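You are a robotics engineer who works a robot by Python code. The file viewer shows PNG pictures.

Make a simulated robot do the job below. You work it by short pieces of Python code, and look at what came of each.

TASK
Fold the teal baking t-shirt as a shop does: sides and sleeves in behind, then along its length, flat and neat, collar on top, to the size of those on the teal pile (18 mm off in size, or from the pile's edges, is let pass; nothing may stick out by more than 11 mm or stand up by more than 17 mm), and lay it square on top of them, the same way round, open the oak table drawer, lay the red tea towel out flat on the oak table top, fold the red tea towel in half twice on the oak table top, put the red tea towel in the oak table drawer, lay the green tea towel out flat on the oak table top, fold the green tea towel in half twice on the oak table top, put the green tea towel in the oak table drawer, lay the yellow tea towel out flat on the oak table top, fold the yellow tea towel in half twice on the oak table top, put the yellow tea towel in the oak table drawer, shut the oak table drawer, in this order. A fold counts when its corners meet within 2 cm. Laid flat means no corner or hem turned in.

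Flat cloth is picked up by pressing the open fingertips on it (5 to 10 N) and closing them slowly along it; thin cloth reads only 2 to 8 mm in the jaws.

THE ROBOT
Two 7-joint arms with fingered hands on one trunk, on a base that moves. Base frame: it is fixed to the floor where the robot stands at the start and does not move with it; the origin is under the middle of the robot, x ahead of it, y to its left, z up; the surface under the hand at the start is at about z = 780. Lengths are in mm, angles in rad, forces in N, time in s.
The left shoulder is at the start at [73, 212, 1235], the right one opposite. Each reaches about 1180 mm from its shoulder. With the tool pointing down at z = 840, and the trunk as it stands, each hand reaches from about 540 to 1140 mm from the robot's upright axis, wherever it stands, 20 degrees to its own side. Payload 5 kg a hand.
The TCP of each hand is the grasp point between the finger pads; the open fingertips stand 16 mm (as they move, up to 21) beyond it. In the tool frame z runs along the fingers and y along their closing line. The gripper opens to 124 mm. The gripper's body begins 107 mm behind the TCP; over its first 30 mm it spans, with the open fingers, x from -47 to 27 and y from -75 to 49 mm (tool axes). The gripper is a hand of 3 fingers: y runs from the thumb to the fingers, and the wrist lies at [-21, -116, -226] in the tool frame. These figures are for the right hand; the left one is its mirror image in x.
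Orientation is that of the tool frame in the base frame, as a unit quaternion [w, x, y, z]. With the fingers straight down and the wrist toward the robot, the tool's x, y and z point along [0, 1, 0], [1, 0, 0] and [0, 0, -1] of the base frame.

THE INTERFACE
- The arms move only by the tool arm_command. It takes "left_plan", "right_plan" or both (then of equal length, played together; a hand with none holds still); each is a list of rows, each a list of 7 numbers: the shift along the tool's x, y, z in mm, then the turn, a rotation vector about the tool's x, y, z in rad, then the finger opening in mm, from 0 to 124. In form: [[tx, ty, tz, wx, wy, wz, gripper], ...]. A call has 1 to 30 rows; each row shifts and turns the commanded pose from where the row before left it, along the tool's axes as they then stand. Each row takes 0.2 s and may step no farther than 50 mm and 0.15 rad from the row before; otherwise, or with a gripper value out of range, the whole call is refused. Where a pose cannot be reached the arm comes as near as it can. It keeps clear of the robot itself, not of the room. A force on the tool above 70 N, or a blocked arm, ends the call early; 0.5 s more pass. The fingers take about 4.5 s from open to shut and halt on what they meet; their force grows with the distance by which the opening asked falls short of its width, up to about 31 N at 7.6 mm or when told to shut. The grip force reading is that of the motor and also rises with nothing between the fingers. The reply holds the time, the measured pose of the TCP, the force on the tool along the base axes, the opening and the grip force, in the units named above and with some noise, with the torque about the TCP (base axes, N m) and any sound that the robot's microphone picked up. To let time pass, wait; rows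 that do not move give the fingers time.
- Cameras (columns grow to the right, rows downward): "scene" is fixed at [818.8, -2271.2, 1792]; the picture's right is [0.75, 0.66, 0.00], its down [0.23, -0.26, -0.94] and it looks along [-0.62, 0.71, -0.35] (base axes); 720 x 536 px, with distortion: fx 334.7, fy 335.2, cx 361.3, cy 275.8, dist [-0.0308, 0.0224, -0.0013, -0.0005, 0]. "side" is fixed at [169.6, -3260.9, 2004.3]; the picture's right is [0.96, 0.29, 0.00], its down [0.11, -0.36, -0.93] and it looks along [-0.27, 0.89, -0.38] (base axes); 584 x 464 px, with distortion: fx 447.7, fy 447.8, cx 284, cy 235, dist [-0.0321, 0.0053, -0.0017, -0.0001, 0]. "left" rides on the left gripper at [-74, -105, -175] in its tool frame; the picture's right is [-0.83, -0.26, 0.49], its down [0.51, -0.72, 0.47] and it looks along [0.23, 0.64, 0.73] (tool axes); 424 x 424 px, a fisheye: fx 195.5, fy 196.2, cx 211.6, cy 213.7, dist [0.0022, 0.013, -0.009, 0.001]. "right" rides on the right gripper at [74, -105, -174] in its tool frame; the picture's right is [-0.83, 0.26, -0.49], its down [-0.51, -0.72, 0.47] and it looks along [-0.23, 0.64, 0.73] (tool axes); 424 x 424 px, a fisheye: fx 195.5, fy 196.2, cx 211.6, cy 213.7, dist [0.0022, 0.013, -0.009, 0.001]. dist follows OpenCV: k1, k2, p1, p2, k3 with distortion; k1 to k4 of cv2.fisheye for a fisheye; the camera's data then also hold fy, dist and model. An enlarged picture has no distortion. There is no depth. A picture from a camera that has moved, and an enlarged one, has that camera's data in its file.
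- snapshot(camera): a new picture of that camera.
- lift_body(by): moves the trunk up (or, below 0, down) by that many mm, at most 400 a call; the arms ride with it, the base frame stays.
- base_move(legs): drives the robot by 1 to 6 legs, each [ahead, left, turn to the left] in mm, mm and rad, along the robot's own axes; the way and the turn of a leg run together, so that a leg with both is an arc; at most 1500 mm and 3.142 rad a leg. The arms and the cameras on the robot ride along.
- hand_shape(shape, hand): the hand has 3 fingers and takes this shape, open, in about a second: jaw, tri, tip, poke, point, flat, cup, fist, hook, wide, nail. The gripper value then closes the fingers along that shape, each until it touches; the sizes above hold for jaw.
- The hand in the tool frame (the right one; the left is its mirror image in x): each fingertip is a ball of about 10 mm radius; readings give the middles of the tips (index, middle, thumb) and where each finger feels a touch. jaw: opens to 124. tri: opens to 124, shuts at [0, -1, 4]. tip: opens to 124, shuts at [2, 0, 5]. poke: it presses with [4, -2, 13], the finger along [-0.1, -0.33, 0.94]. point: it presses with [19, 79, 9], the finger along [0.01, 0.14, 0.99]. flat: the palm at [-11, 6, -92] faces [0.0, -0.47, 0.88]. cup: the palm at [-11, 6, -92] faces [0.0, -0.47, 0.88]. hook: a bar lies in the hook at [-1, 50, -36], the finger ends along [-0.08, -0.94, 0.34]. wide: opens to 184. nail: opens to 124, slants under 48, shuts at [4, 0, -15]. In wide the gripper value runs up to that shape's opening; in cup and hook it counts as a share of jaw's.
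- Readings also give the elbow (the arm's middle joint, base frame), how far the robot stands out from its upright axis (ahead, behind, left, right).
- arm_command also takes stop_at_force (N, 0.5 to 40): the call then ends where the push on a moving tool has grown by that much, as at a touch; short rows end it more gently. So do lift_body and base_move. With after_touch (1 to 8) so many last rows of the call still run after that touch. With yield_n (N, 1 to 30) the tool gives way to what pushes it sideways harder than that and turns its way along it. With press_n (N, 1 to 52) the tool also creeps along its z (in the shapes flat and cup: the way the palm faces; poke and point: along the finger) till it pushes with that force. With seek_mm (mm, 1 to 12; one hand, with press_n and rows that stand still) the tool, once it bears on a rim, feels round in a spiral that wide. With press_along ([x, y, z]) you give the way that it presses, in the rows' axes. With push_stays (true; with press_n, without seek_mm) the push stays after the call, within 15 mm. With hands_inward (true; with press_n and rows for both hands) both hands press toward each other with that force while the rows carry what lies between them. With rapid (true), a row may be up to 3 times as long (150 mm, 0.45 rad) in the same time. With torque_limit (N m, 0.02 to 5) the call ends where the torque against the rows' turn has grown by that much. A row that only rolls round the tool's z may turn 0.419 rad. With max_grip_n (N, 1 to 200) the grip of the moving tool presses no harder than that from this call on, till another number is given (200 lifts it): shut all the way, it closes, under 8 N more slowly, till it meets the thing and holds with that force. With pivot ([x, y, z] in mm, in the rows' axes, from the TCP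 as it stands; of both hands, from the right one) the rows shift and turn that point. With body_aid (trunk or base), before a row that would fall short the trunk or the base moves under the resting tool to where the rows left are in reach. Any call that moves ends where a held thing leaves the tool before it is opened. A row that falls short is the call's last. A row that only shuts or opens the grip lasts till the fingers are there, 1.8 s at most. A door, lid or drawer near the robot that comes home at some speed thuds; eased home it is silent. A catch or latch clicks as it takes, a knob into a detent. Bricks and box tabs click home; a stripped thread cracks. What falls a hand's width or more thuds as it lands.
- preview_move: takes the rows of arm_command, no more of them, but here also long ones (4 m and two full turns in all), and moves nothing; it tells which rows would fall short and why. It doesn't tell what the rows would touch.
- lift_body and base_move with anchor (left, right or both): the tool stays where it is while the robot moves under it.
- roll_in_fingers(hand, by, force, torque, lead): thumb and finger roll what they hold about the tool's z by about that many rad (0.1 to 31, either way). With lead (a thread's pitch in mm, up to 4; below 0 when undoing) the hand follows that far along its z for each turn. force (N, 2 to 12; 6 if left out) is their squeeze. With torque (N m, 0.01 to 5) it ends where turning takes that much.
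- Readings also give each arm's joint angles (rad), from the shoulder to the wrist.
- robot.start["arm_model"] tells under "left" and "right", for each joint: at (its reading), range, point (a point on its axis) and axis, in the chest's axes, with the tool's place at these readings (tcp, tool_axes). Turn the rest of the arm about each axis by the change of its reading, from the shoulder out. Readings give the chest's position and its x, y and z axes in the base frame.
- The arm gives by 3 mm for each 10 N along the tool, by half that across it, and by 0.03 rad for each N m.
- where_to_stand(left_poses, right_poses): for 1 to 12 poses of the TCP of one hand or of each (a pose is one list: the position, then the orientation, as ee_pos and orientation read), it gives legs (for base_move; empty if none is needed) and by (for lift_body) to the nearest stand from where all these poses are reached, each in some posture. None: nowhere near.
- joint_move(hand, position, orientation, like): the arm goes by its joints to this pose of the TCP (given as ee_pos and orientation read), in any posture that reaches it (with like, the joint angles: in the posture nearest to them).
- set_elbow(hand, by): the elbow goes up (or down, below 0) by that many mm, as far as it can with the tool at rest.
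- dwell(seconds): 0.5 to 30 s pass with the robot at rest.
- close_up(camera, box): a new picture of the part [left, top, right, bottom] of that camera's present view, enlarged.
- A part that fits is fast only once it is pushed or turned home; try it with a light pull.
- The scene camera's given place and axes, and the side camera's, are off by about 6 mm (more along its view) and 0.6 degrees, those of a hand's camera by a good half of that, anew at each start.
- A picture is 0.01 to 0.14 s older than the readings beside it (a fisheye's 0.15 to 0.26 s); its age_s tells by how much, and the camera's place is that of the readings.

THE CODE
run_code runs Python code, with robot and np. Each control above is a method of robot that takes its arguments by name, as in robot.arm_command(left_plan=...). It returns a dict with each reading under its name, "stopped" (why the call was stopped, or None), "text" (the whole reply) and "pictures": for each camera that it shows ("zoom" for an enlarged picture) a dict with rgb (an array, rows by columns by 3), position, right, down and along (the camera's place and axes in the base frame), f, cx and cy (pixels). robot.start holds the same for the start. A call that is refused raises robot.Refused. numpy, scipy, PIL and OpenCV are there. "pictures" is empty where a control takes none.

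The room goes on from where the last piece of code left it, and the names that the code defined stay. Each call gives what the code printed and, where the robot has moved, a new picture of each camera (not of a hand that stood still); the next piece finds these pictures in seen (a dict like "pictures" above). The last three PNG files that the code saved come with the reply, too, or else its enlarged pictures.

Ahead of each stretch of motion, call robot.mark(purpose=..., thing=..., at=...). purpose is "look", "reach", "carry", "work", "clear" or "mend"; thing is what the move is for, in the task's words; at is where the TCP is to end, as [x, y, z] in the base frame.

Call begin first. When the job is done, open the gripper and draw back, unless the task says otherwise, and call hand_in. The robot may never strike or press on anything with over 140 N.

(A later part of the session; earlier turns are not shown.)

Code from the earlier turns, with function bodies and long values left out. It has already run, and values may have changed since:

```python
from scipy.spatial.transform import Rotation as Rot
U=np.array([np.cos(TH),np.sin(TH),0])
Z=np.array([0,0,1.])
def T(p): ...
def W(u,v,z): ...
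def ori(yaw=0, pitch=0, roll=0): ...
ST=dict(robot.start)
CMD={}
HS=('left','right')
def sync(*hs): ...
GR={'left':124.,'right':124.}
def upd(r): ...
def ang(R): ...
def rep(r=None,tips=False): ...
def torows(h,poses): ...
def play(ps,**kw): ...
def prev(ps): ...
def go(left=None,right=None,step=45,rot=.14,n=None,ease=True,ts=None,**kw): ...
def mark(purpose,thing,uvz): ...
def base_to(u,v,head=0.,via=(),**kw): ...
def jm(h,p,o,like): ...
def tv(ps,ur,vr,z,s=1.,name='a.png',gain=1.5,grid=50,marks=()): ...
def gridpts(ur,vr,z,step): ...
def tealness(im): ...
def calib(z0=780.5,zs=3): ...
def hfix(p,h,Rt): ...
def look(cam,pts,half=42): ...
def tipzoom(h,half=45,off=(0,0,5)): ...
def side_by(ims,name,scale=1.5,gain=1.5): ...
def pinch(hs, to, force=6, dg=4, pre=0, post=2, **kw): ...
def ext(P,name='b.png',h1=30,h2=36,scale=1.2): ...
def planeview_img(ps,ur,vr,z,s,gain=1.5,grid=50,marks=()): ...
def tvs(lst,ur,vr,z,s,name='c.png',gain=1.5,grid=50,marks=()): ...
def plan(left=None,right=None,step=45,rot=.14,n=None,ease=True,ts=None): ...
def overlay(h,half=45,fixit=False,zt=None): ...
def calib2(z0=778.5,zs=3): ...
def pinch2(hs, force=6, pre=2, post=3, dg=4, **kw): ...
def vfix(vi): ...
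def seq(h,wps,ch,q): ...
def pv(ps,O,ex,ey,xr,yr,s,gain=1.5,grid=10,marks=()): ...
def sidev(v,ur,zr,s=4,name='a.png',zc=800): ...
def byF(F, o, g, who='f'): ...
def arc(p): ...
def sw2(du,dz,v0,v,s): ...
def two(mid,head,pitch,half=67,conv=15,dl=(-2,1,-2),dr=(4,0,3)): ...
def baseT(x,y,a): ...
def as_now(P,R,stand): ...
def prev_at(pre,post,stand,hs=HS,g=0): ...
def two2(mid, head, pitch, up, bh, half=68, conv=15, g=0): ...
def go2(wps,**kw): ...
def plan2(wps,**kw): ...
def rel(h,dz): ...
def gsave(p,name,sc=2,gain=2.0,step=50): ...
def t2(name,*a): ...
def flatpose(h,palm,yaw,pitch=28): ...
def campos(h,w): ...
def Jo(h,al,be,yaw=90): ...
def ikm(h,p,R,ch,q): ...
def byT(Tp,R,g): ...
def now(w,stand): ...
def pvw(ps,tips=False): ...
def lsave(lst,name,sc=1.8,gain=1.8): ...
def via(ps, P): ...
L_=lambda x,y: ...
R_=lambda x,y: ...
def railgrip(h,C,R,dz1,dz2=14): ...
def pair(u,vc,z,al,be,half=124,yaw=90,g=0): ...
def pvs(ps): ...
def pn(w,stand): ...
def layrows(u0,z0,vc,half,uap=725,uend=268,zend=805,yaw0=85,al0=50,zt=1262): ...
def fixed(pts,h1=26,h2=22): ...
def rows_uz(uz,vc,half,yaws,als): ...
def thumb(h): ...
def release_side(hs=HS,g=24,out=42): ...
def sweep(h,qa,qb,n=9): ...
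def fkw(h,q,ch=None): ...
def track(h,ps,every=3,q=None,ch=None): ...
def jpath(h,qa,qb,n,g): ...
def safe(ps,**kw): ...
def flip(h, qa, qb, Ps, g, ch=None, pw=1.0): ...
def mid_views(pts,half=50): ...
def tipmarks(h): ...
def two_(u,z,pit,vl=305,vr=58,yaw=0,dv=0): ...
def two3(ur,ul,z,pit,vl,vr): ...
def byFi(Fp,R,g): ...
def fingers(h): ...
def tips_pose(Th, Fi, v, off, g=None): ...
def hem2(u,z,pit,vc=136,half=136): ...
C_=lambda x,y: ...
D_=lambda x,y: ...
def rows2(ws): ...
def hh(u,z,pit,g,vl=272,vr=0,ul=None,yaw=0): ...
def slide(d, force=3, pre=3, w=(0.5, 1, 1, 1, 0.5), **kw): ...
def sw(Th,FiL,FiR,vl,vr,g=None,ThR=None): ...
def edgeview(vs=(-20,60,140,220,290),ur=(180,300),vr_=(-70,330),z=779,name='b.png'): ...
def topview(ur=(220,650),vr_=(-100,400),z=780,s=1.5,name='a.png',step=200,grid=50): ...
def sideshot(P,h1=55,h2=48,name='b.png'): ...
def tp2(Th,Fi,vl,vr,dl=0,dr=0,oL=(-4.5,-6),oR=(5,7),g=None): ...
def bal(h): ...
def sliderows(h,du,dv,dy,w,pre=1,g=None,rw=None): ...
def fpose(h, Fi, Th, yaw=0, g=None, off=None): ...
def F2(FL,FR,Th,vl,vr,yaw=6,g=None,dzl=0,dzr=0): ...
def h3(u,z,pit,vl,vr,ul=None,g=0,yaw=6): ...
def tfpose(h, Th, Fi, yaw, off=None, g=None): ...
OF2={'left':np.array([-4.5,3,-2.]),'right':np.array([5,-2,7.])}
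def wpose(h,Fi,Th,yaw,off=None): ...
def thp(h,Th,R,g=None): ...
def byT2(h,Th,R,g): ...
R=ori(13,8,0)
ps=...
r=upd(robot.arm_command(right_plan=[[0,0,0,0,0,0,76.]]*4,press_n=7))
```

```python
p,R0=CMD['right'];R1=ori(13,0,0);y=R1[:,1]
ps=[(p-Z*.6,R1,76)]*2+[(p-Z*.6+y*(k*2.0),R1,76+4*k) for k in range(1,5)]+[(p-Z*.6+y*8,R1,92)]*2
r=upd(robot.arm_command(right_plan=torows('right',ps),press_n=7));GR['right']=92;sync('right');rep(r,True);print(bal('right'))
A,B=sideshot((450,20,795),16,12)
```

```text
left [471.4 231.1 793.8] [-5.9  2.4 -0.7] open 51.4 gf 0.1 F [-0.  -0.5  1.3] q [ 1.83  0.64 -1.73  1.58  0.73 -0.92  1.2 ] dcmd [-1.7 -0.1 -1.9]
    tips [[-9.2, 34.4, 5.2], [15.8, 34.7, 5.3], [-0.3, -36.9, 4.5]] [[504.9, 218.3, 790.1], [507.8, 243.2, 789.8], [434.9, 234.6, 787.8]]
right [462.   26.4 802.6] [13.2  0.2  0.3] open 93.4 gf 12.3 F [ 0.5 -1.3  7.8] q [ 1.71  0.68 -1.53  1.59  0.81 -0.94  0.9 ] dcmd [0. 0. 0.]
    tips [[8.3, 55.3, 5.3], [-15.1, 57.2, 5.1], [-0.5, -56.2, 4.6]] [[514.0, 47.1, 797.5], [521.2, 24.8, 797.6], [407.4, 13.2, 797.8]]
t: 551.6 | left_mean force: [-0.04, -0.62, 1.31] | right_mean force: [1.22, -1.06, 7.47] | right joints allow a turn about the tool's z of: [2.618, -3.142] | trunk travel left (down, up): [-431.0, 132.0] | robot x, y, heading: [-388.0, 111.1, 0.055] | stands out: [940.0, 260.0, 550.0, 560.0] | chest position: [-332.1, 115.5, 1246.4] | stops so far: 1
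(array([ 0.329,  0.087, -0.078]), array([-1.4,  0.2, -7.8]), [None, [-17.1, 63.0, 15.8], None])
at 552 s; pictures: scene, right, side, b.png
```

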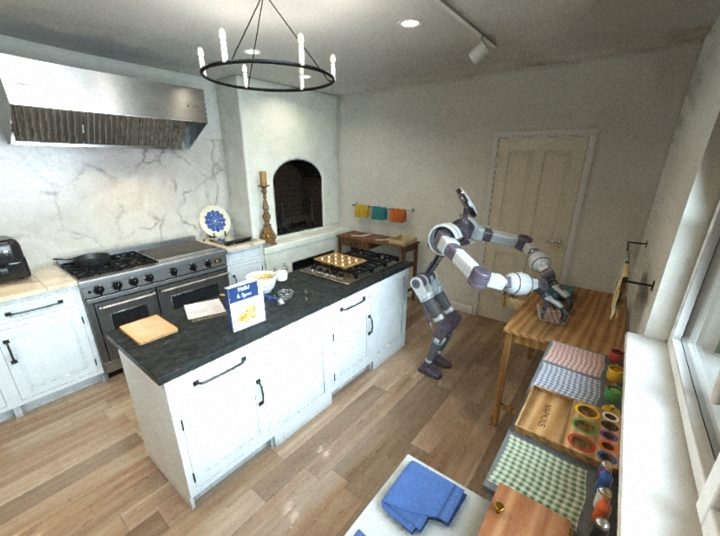

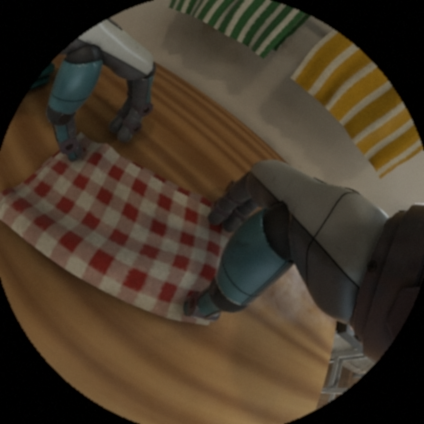

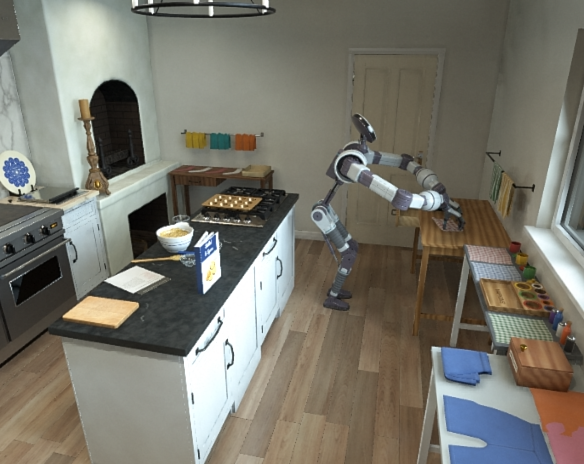

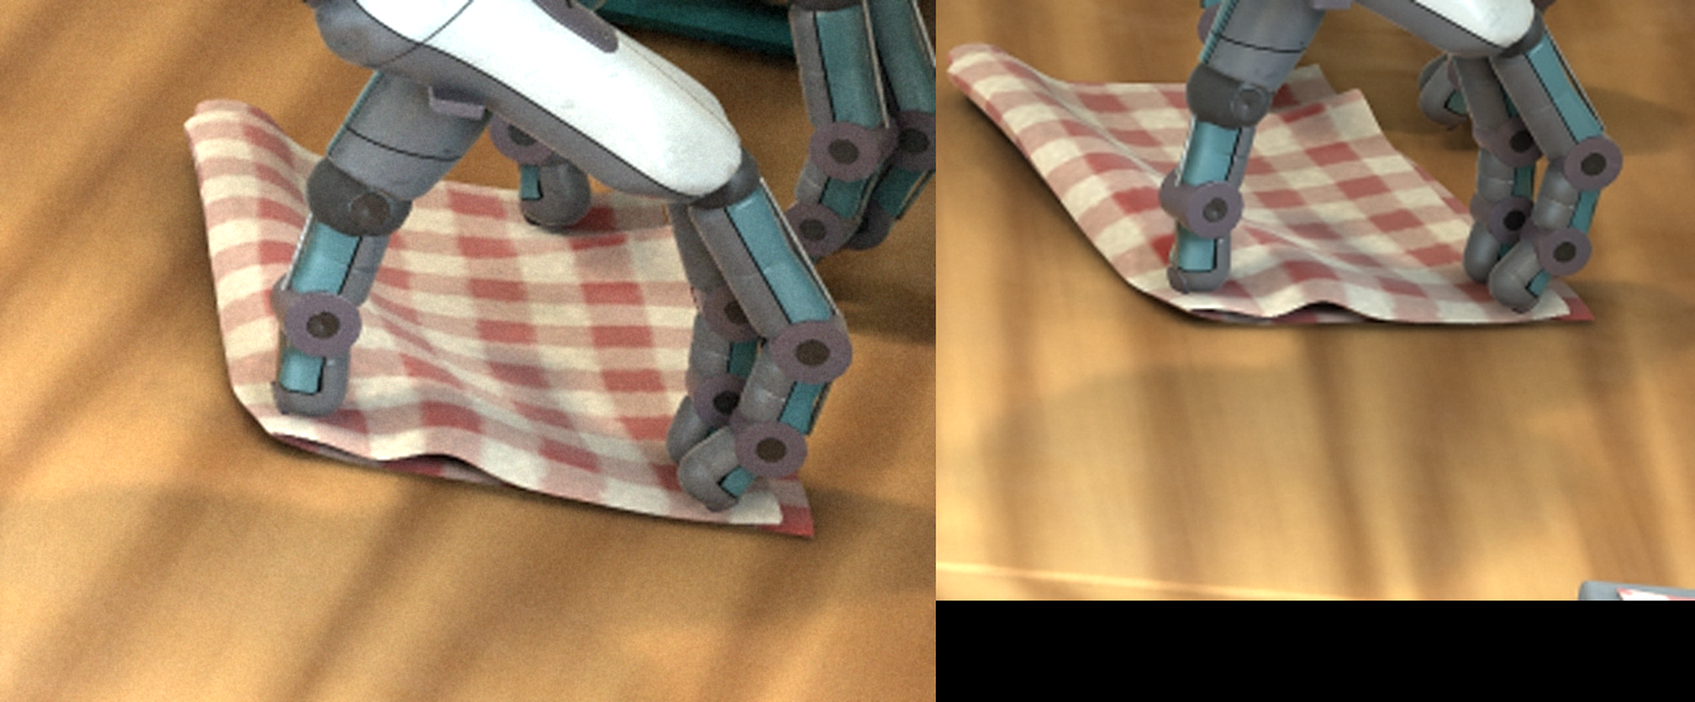

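```python
def rigid(hs,c0,c1,deg,w,pre=1,g={},post=0):
    w=np.array(w,float)/sum(w);out={}
    for h in hs:
        p,R=CMD[h];g0=GR[h];g1=g.get(h,g0);y=R[:,1]
        ps=[(p+y*(g1-g0)/2*(i+1)/pre,R,g0+(g1-g0)*(i+1)/pre) for i in range(pre)];p=ps[-1][0] if pre else p
        for s in list(np.cumsum(w))+[1.]*post:
            Q=Rot.from_rotvec([0,0,np.radians(deg*s)]).as_matrix();a=W(*c0,0);b=a+(W(*c1,0)-a)*s
            ps.append((b+Q@(p-a),Q@R,g1))
        out[h]=ps
    return out
sync('left')
ps=rigid(HS,(390,-8),(240,8),-15,(.4,.8,1,1,1,1,1,.8,.4),pre=2,g={'right':95})
s=pvs(ps);print(s)
if 'every row' in s:
    mark('carry','red tea towel',(317,23,802))
    r=upd(robot.arm_command(left_plan=torows('left',ps['left']),right_plan=torows('right',ps['right']),press_n=4));GR['right']=95;sync();rep(r,True)
A,B=sideshot((320,100,795),26,20)
FX=topview((180,480),(-60,340),s=1.9,step=150,grid=20)
```

```text
11: every row is in reach
left [380.9 217.7 794. ] [-20.8   2.4  -0.6] open 51.2 gf 0.0 F [ 1.5 -0.2  6.7] q [ 1.81  0.76 -1.74  1.82  0.71 -0.85  1.06] dcmd [0. 0. 0.]
    tips [[-9.2, 34.4, 5.2], [15.8, 34.7, 5.3], [-0.3, -36.9, 4.5]] [[409.9, 196.8, 790.3], [419.1, 220.0, 790.0], [346.5, 230.4, 788.0]]
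right [320.6  23.4 800.7] [-2.2  1.   0.3] open 67.5 gf 0.9 F [ 1.4 -0.4  4.9] q [ 1.57  0.79 -1.48  2.    0.52 -1.3   1.37] dcmd [0. 0. 0.]
    tips [[7.7, 44.2, 5.4], [-15.1, 43.8, 5.5], [0.1, -42.8, 4.4]] [[365.2, 29.4, 796.1], [363.9, 6.6, 795.9], [277.9, 25.2, 795.6]]
t: 555.4 | left joints allow a turn about the tool's z of: [0.524, -2.269] | right joints allow a turn about the tool's z of: [1.745, -4.014] | trunk travel left (down, up): [-431.0, 132.0] | robot x, y, heading: [-388.0, 111.1, 0.055] | stands out: [850.0, 260.0, 600.0, 610.0] | chest position: [-332.2, 115.4, 1246.4] | stops so far: 1
at 555 s; pictures: scene, right, left, side, b.png, a.png
```

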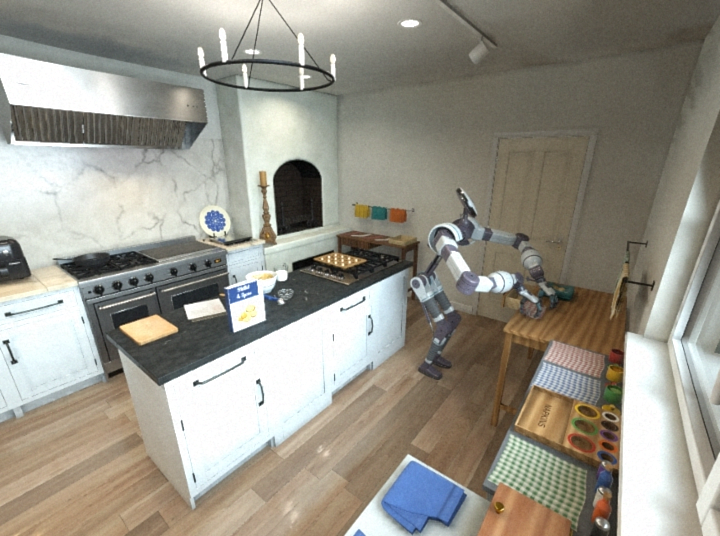

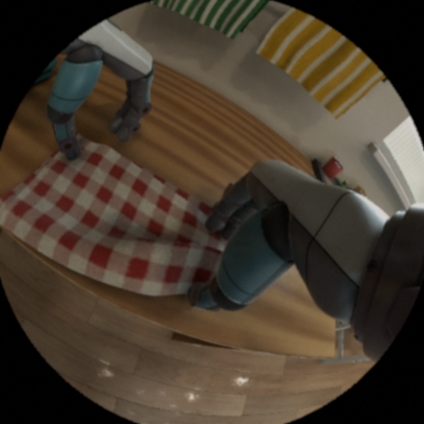

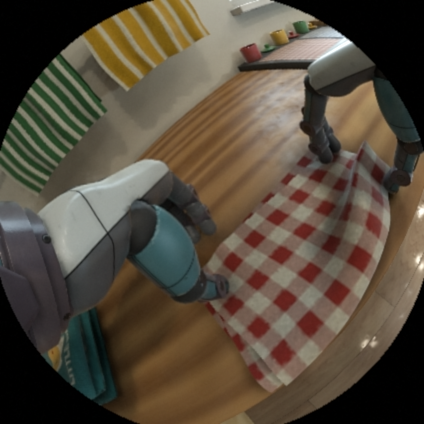

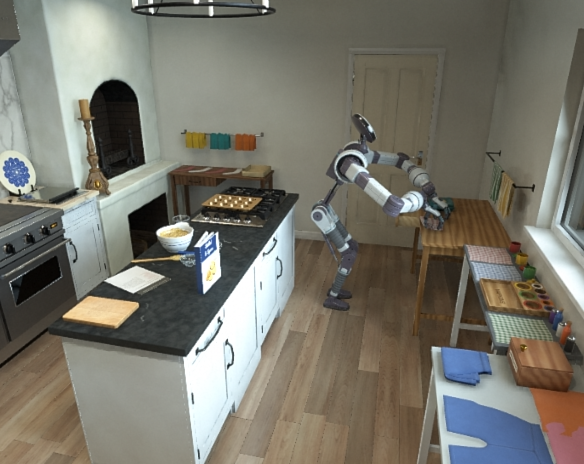

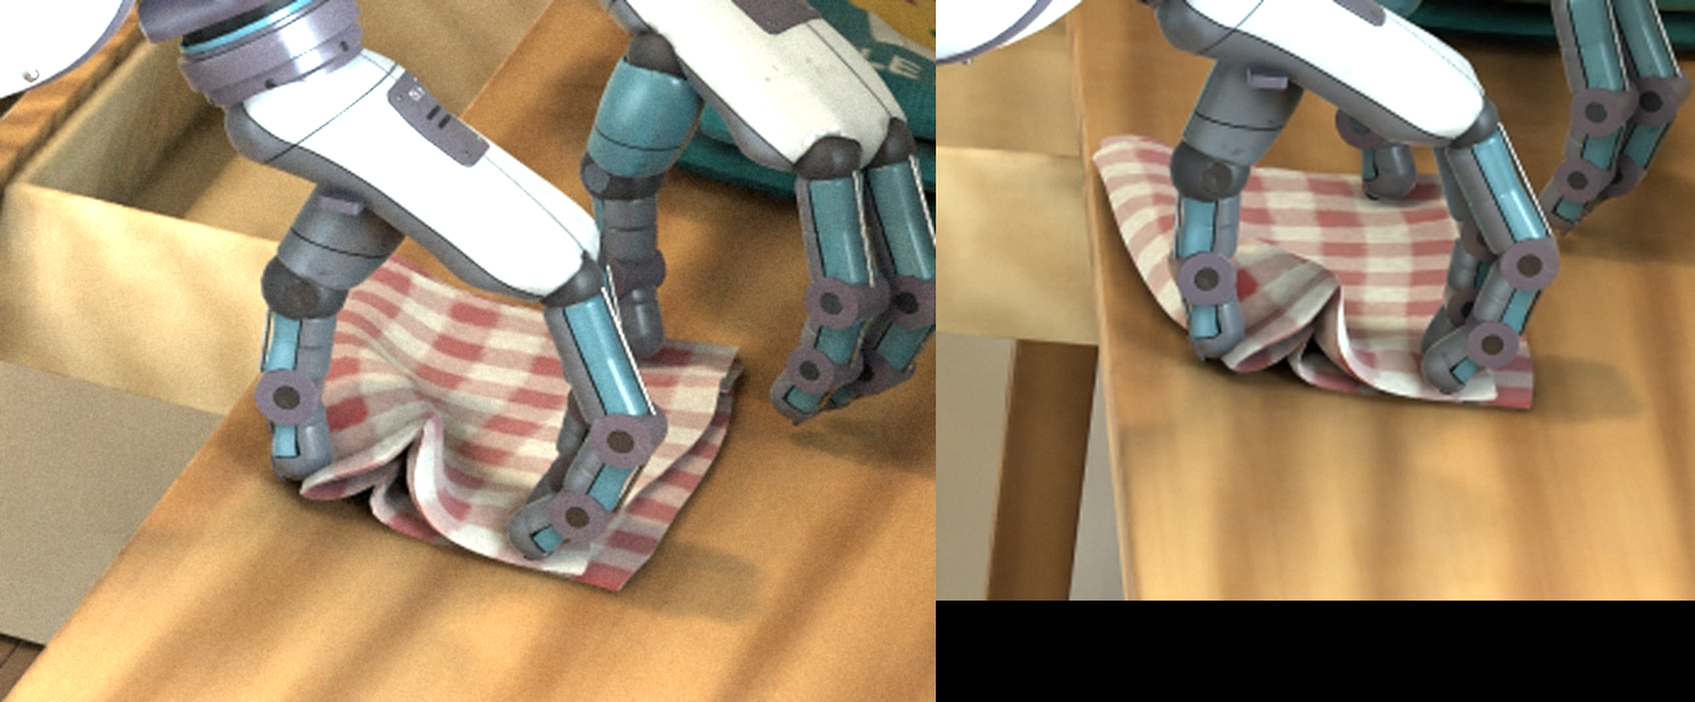

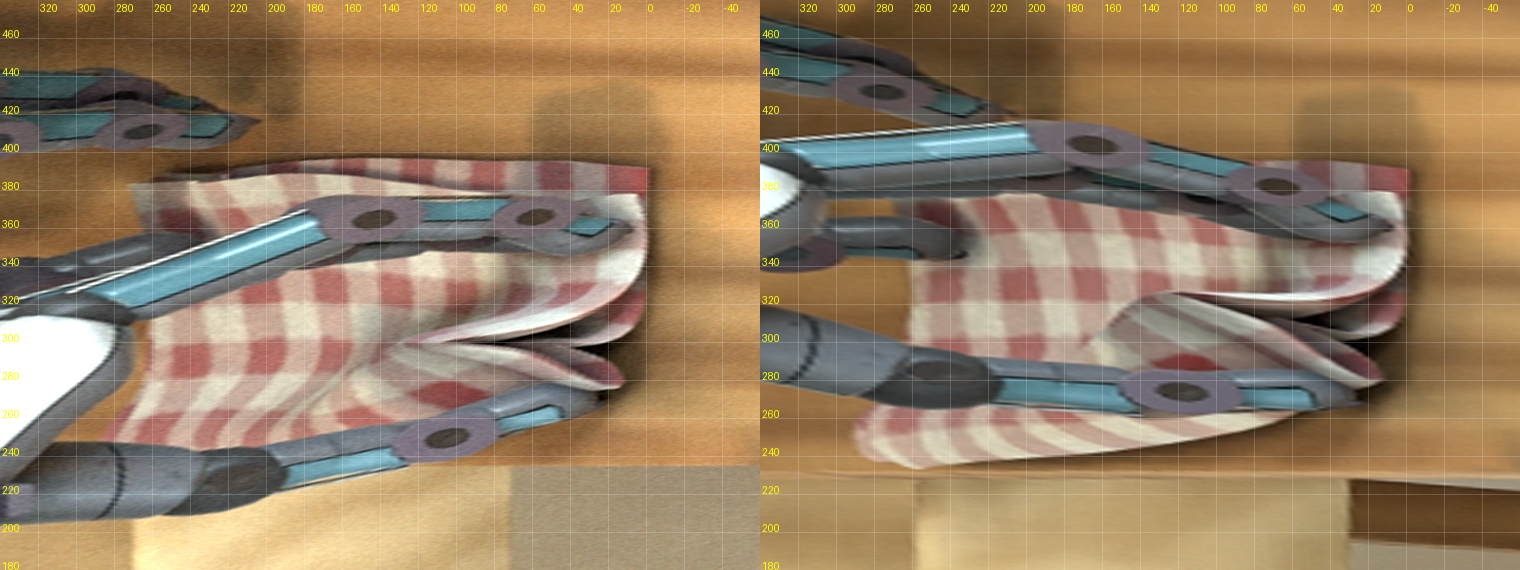

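```python
print(r['stopped'])
mark('mend','red tea towel',(310,25,850))
p=T(CMD['right'][0]);GR['right']=70
ps=plan(right=[((p[0]-2,p[1],p[2]+12),None,80),((p[0]-8,p[1],p[2]+55),None,100)],n=5,ts=[0,2,5],ease=False)
r=safe(ps)
r=upd(robot.hand_shape(shape='jaw',hand='right'));GR['right']=124;rep(r,True)
A,B=sideshot((320,100,795),26,20)
FX=topview((180,480),(-60,340),s=1.9,step=150,grid=20)
HR=look('right',[W(280,30,790),W(370,30,790),W(320,200,790)],50);tvs([HR],(180,480),(-60,340),785,2,'c.png',1.8,20)
```

```text
None
5: every row is in reach
left [381.3 217.7 793.7] [-20.8   2.2  -0.6] open 52.2 gf 0.1 F [1.3 0.5 7.2] q [ 1.81  0.75 -1.74  1.81  0.71 -0.84  1.05] dcmd [ 0.4 -0.  -0.3]
    tips [[-9.2, 34.4, 5.2], [15.8, 34.7, 5.3], [-0.5, -37.2, 3.6]] [[410.3, 196.7, 789.9], [419.5, 220.0, 789.6], [346.5, 230.3, 788.7]]
right [311.8  22.4 853.2] [-2.2  0.5  0.3] open 116.2 gf 0.0 F [ 0.3 -0.7  0. ] q [ 1.63  0.82 -1.44  2.07  0.6  -1.37  1.35] dcmd [-0.8 -1.  -2.5]
    tips [[8.8, 72.1, 3.9], [-16.2, 71.5, 4.5], [-0.2, -72.1, 1.7]] [[384.3, 28.4, 850.0], [382.7, 3.5, 849.2], [239.8, 25.0, 850.9]]
t: 557.8 | trunk travel left (down, up): [-432.0, 132.0] | robot x, y, heading: [-388.0, 111.1, 0.055] | stands out: [850.0, 260.0, 600.0, 620.0] | chest position: [-331.9, 115.5, 1247.2] | stops so far: 1
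at 560 s; pictures: scene, right, side, b.png, a.png, c.png
```

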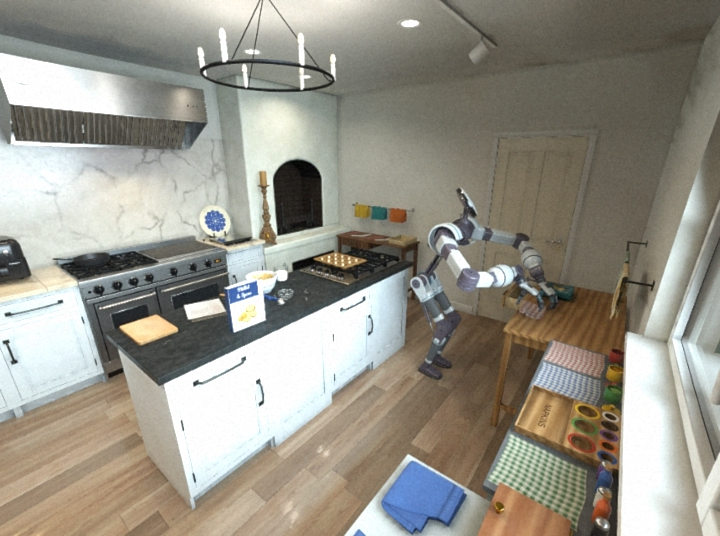

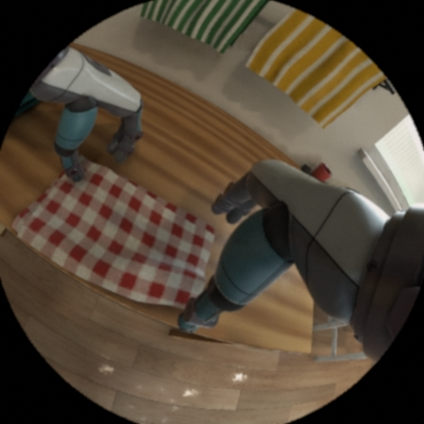

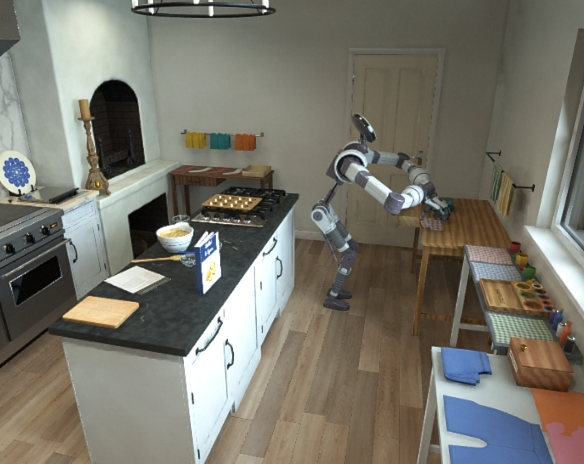

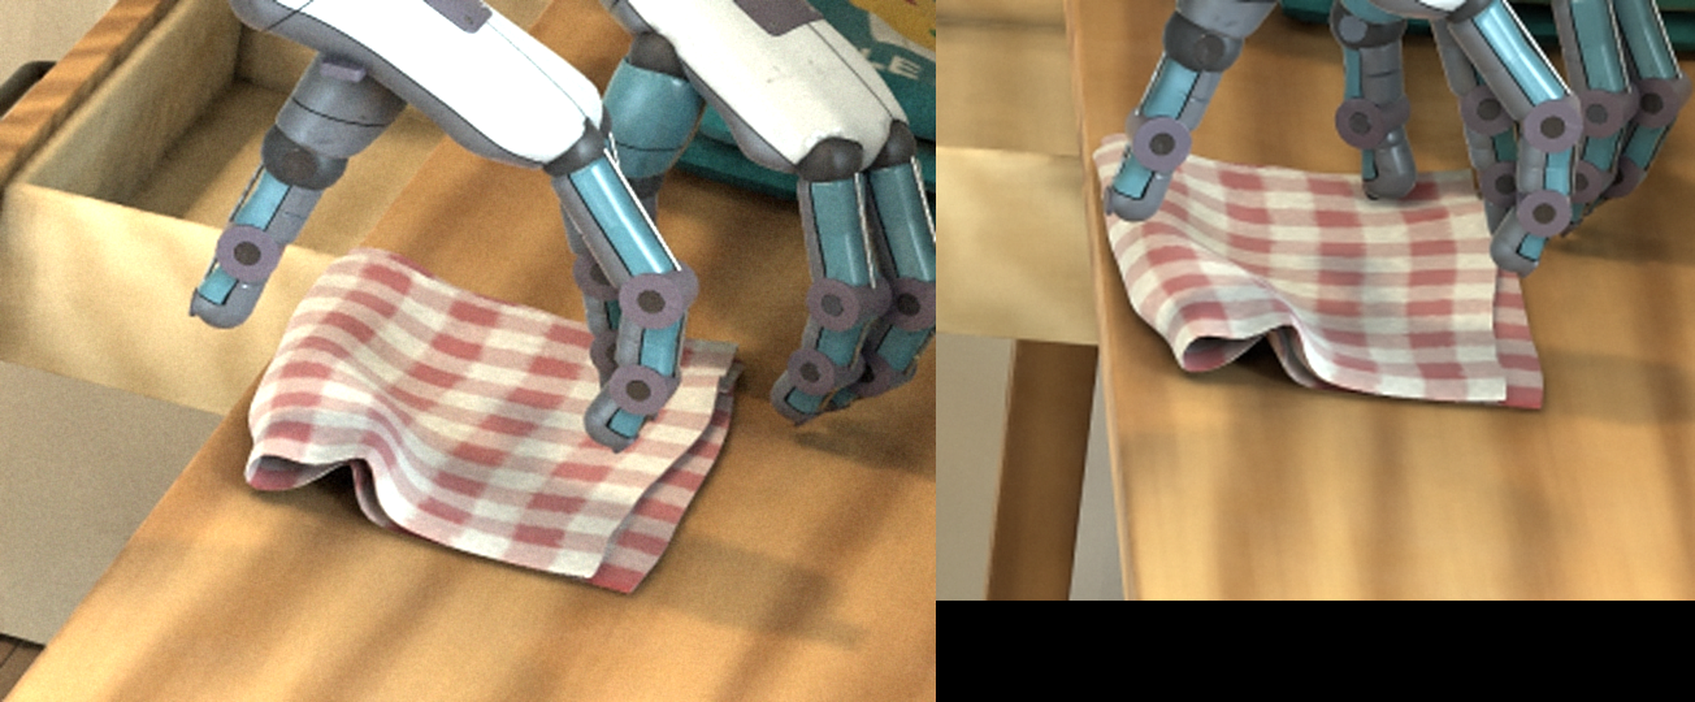

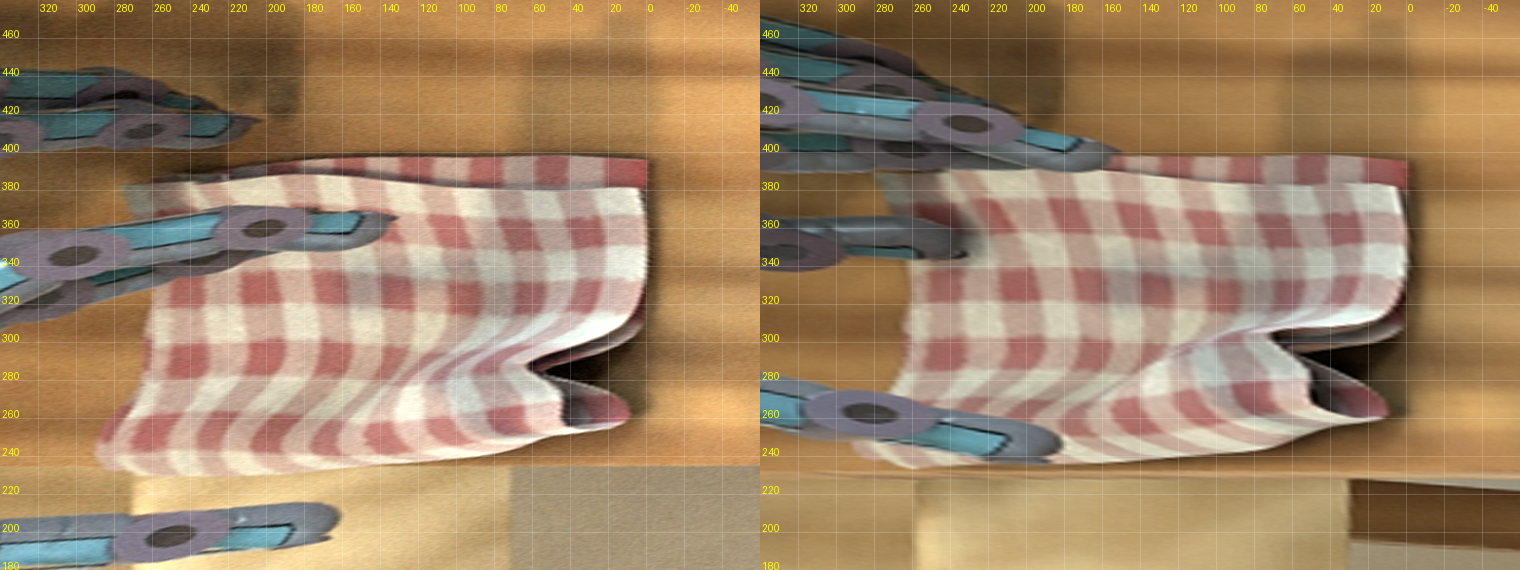

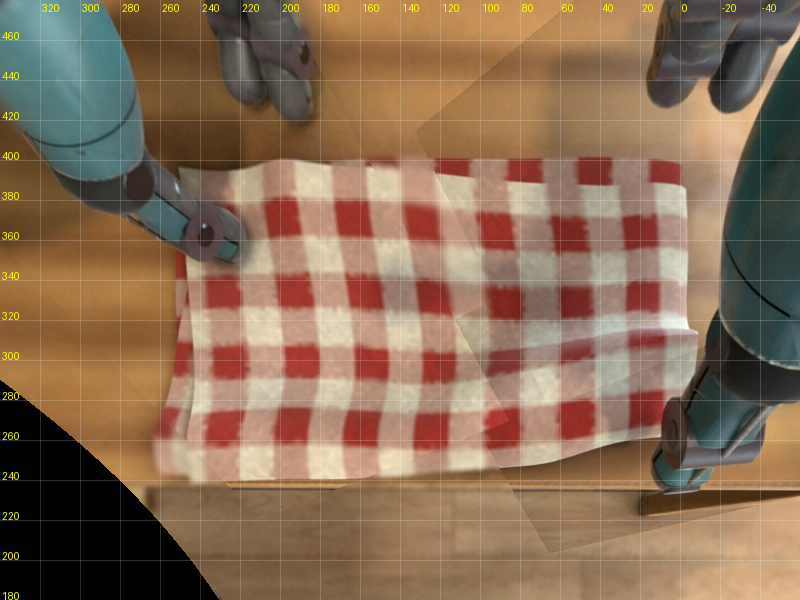

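```python
R=ori(0,8,0)
mark('mend','red tea towel',(312,22,802))
ps=plan(right=[byT2('right',(246,24,838),R,100),byT2('right',(255,24,820),R,74),byT2('right',(256,24,809),R,69)],n=11,ts=[0,4,9,11],ease=False)
r=safe(ps)
ps=plan(right=[byT2('right',(261,24,802),R,69),byT2('right',(268,24,796),ori(0,6,0),69),byT2('right',(272,24,791),ori(0,.5,0),69)],n=6,ease=False)
r=safe(ps)
r=upd(robot.arm_command(right_plan=[[0,0,0,0,0,0,69.]]*3,press_n=7));sync('right');rep(r,True);print(bal('right'))
A,B=sideshot((320,20,795),16,12)
```

```text
11: every row is in reach
6: every row is in reach
left [380.6 217.7 793.8] [-20.8   2.3  -0.5] open 51.5 gf 0.1 F [0.9 0.5 6.3] q [ 1.81  0.75 -1.74  1.81  0.71 -0.84  1.05] dcmd [-0.3  0.  -0.2]
    tips [[-9.2, 34.4, 5.2], [15.8, 34.7, 5.3], [-0.1, -37.5, 3.4]] [[409.6, 196.8, 790.1], [418.8, 220.0, 789.7], [345.6, 230.9, 788.9]]
right [320.   21.5 802.7] [ 0.1 -0.1  0.1] open 68.5 gf 0.1 F [-1.6 -0.8  7. ] q [ 1.57  0.8  -1.47  2.    0.55 -1.28  1.31] dcmd [0. 0. 0.]
    tips [[8.7, 43.8, 5.2], [-15.1, 44.8, 5.4], [0.3, -44.8, 2.9]] [[363.8, 30.3, 797.5], [364.8, 6.5, 797.2], [275.2, 21.7, 799.9]]
t: 565.1 | left_mean force: [0.8, 0.67, 5.96] | right_mean force: [-1.61, -0.92, 6.8] | right joints allow a turn about the tool's z of: [1.745, -4.014] | trunk travel left (down, up): [-432.0, 132.0] | robot x, y, heading: [-388.0, 111.1, 0.055] | stands out: [850.0, 260.0, 600.0, 610.0] | chest position: [-332.8, 115.6, 1247.0] | stops so far: 1
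(array([ 0.074,  0.105, -0.03 ]), array([-0.8, -1.7, -7. ]), [None, [-17.1, 63.0, 15.8], None])
at 565 s; pictures: scene, right, side, b.png
```

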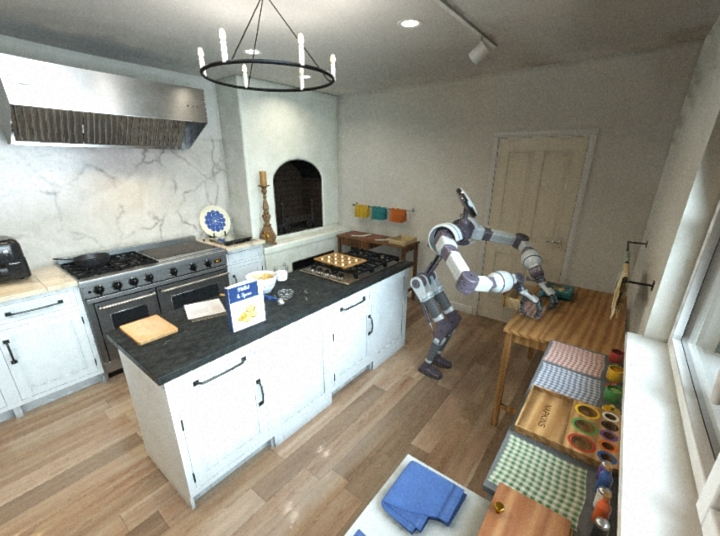

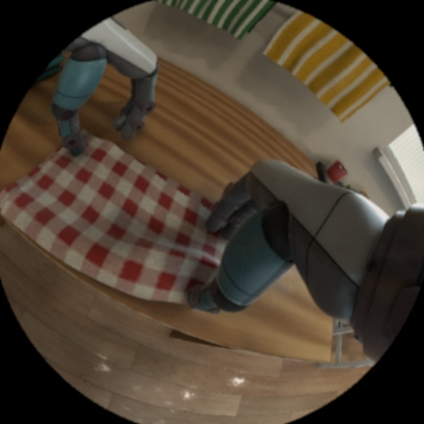

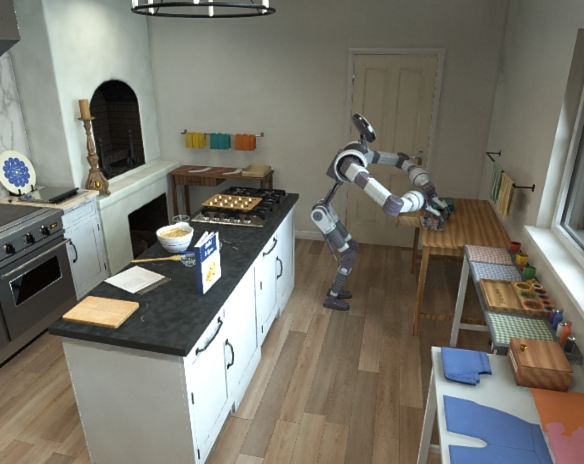

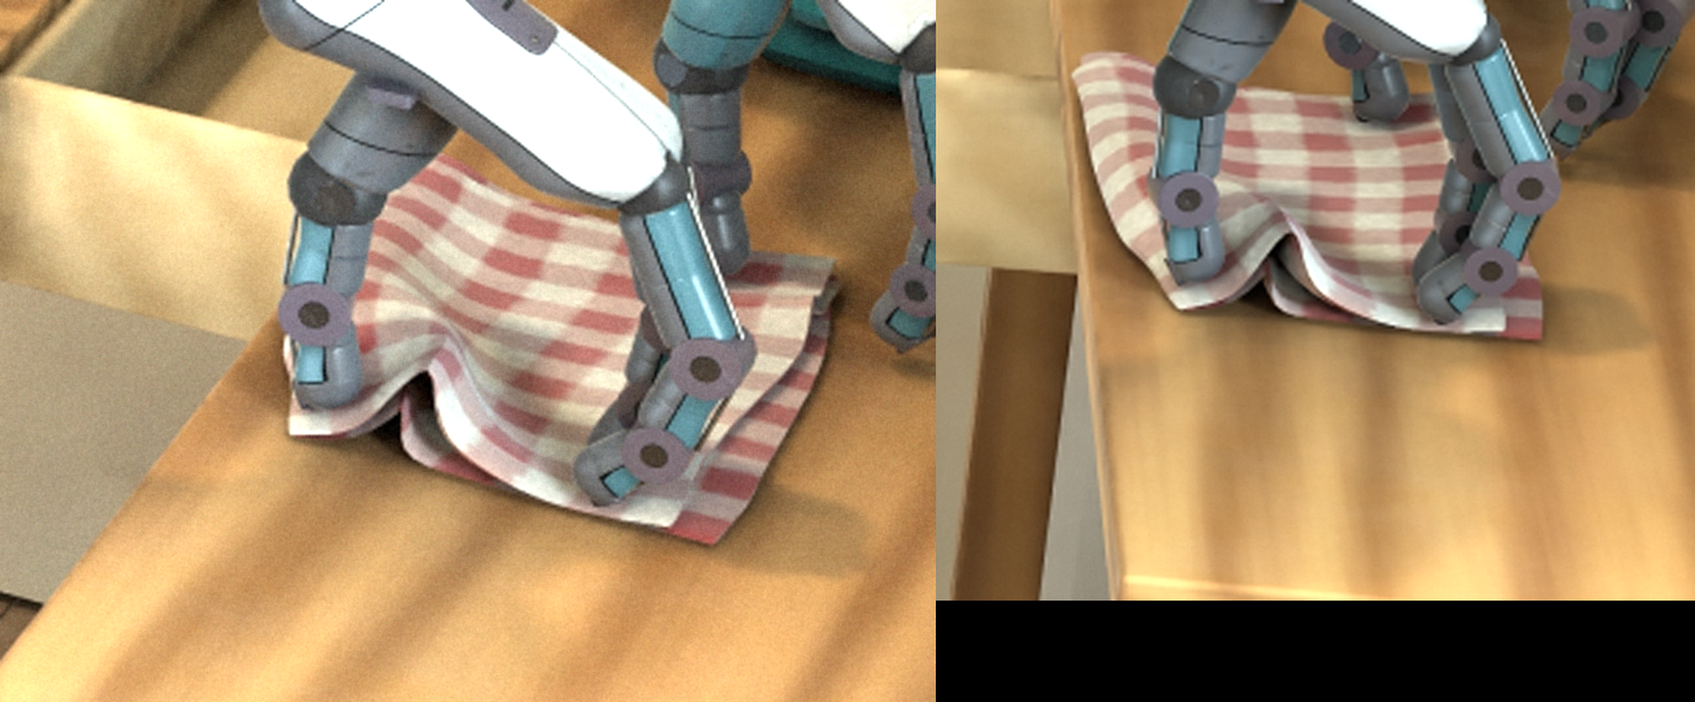

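```python
p,R0=CMD['right'];R1=ori(0,.6,0);y=U
gs=[73,77,81,85,89,93,97,100,103,103,103];ps=[]
for g in gs: ps.append((p+y*(-(min(g,91)-69)/2+max(0,g-91)/2),R1,g))
r=upd(robot.arm_command(right_plan=torows('right',ps),press_n=7));GR['right']=103;sync('right');rep(r,True);print(bal('right'))
A,B=sideshot((320,20,795),16,12)
```

```text
left [380.9 217.7 793.8] [-20.8   2.2  -0.6] open 51.5 gf 0.0 F [0.7 0.7 6.7] q [ 1.81  0.75 -1.74  1.81  0.71 -0.84  1.05] dcmd [ 0.   0.  -0.2]
    tips [[-9.2, 34.4, 5.2], [15.8, 34.7, 5.3], [-0.1, -37.5, 3.4]] [[409.9, 196.8, 790.0], [419.1, 220.0, 789.7], [345.9, 230.9, 788.9]]
right [315.9  21.6 799.3] [ 0.1  1.  -0.4] open 103.8 gf 0.1 F [ 1.3 -0.1  5. ] q [ 1.56  0.8  -1.47  2.01  0.52 -1.29  1.32] dcmd [0. 0. 0.]
    tips [[8.9, 62.9, 3.6], [-14.9, 62.5, 4.8], [0.4, -62.6, 4.2]] [[378.8, 30.6, 796.7], [378.5, 6.8, 795.6], [253.4, 21.8, 794.0]]
t: 567.8 | left_mean force: [0.82, 0.56, 6.52] | right_mean force: [-0.48, -0.39, 5.9] | right joints allow a turn about the tool's z of: [1.745, -4.014] | trunk travel left (down, up): [-432.0, 132.0] | robot x, y, heading: [-388.0, 111.2, 0.055] | stands out: [850.0, 260.0, 600.0, 610.0] | chest position: [-332.4, 115.6, 1246.9] | stops so far: 1
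(array([-0.295,  0.063, -0.047]), array([-0.1,  1.4, -5. ]), [None, [-17.1, 63.0, 15.8], None])
at 568 s; pictures: scene, right, side, b.png
```

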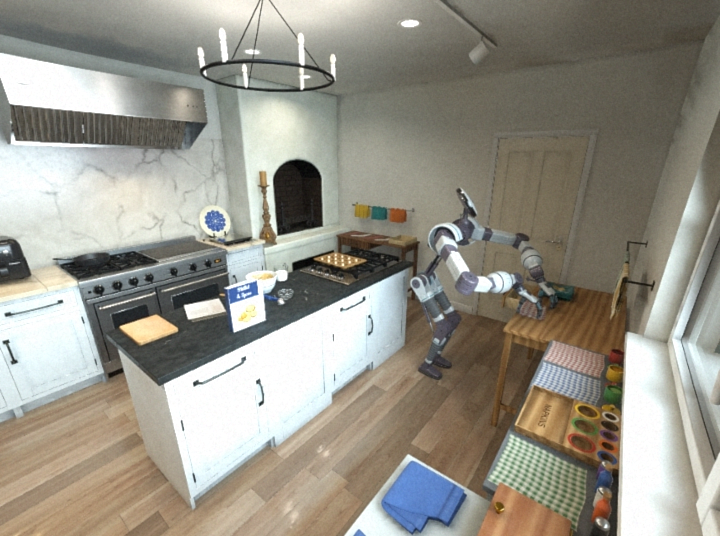

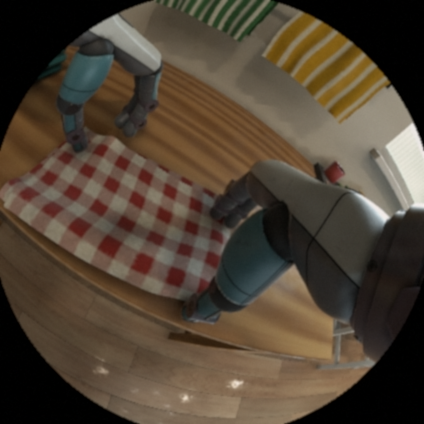

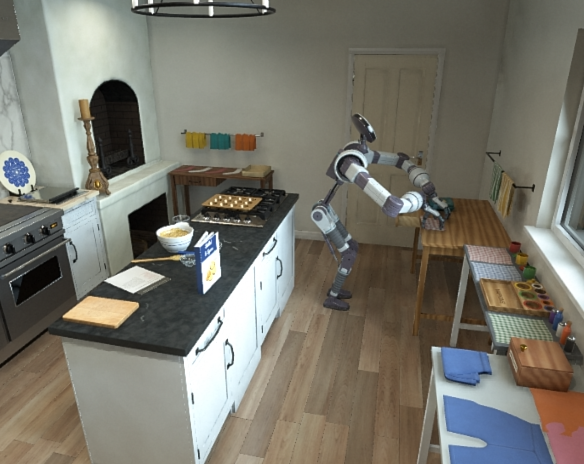

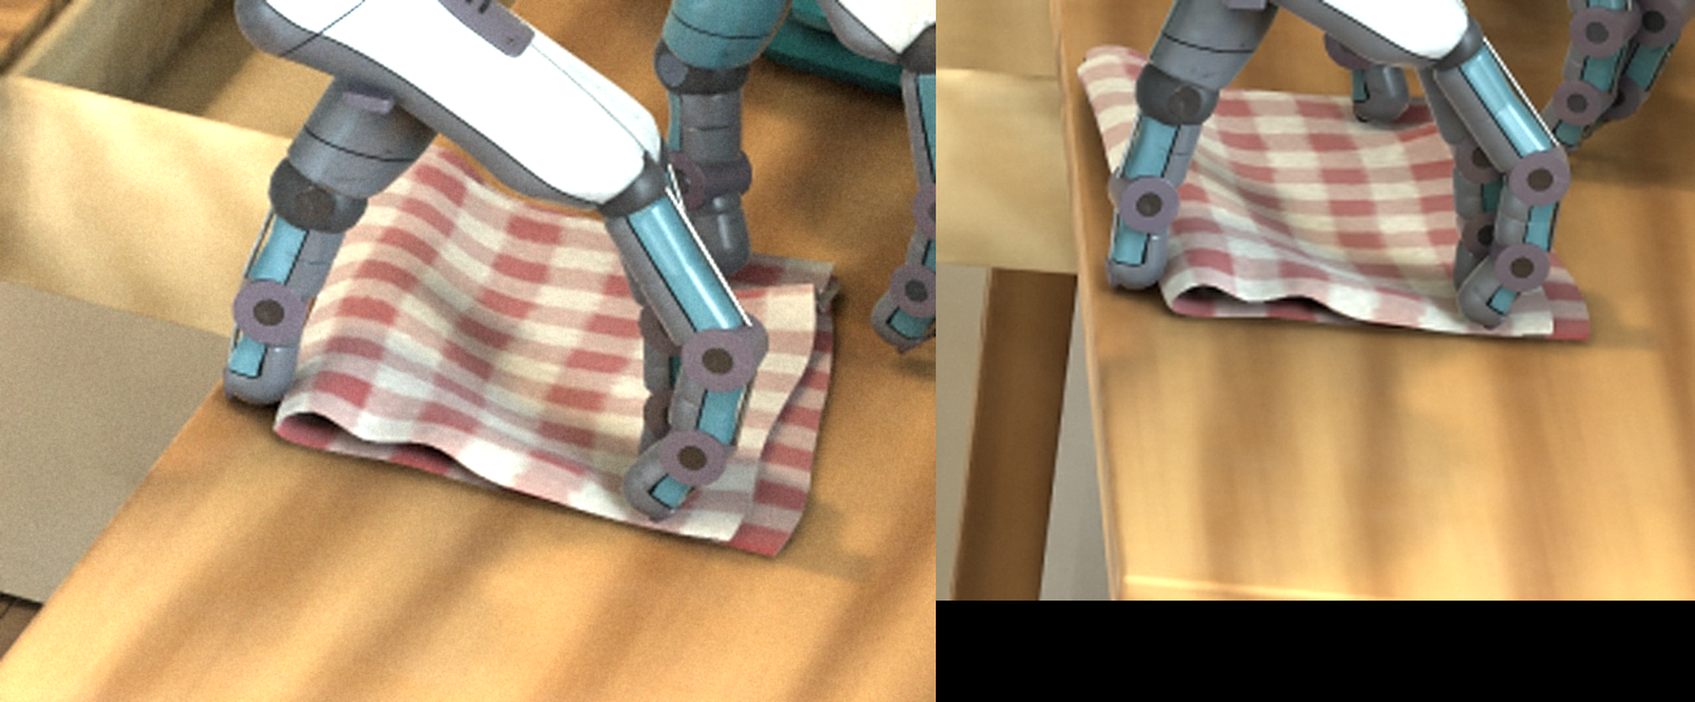

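```python
mark('clear','red tea towel',(280,300,880))
pl,pr=T(CMD['left'][0]),T(CMD['right'][0])
wl=[((pl[0],pl[1],pl[2]+25),None,52),((300,330,885),(0,0,0),30)]
wr=[((pr[0],pr[1],pr[2]+25),None,100),((290,10,870),(4,8,0),62)]
ps=plan(left=wl,right=wr,n=8,ts=[0,2,8])
r=safe(ps);rep(r,True)
A,B=sideshot((330,120,795),24,19)
pts=[W(390,250,790),W(400,10,790),W(260,10,790),W(250,250,790),W(330,130,790)]
HR=look('right',pts,40);HL=look('left',pts,40);tvs([HL,HR],(200,450),(-40,300),785,2.2,'c.png',1.8,20)
DR=[W(10,572,700),W(55,380,755),W(55,800,755)]
DL=look('left',DR,45);FD=fixed(DR)
side_by([planeview_img(DL,(-80,260),(320,860),755,1.3),planeview_img(FD[0],(-80,260),(320,860),755,1.3)],'a.png',1,1)
```

```text
8: every row is in reach
left [300.7 330.2 881.3] [-0.   0.2 -0. ] open 31.5 gf 0.1 F [-0.  -0.6 -0.7] q [ 1.88  1.01 -1.68  2.14  0.72 -1.18  1.33] dcmd [ 0.7  0.2 -3.7]
    tips [[-8.2, 23.9, 5.3], [16.2, 25.2, 5.9], [0.6, -25.3, 2.7]] [[324.6, 322.0, 876.1], [325.9, 346.4, 875.5], [275.4, 330.8, 878.5]]
right [290.3   8.7 866.9] [3.8 7.7 0.1] open 62.2 gf 0.1 F [ 0.5 -0.4  0.1] q [ 1.59  0.91 -1.44  2.19  0.46 -1.3   1.32] dcmd [ 0.3 -1.3 -3.1]
    tips [[7.8, 39.8, 5.2], [-15.0, 40.9, 4.9], [0.5, -41.9, 4.0]] [[329.8, 19.2, 867.1], [332.4, -3.5, 867.5], [249.4, 6.5, 857.3]]
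t: 570.0 | left joints allow a turn about the tool's z of: [4.014, -1.745] | right joints allow a turn about the tool's z of: [1.571, -4.189] | trunk travel left (down, up): [-432.0, 132.0] | robot x, y, heading: [-387.9, 111.1, 0.055] | stands out: [760.0, 260.0, 680.0, 650.0] | chest position: [-330.9, 115.5, 1246.6] | stops so far: 1
at 570 s; pictures: scene, right, left, side, b.png, c.png, a.png
```

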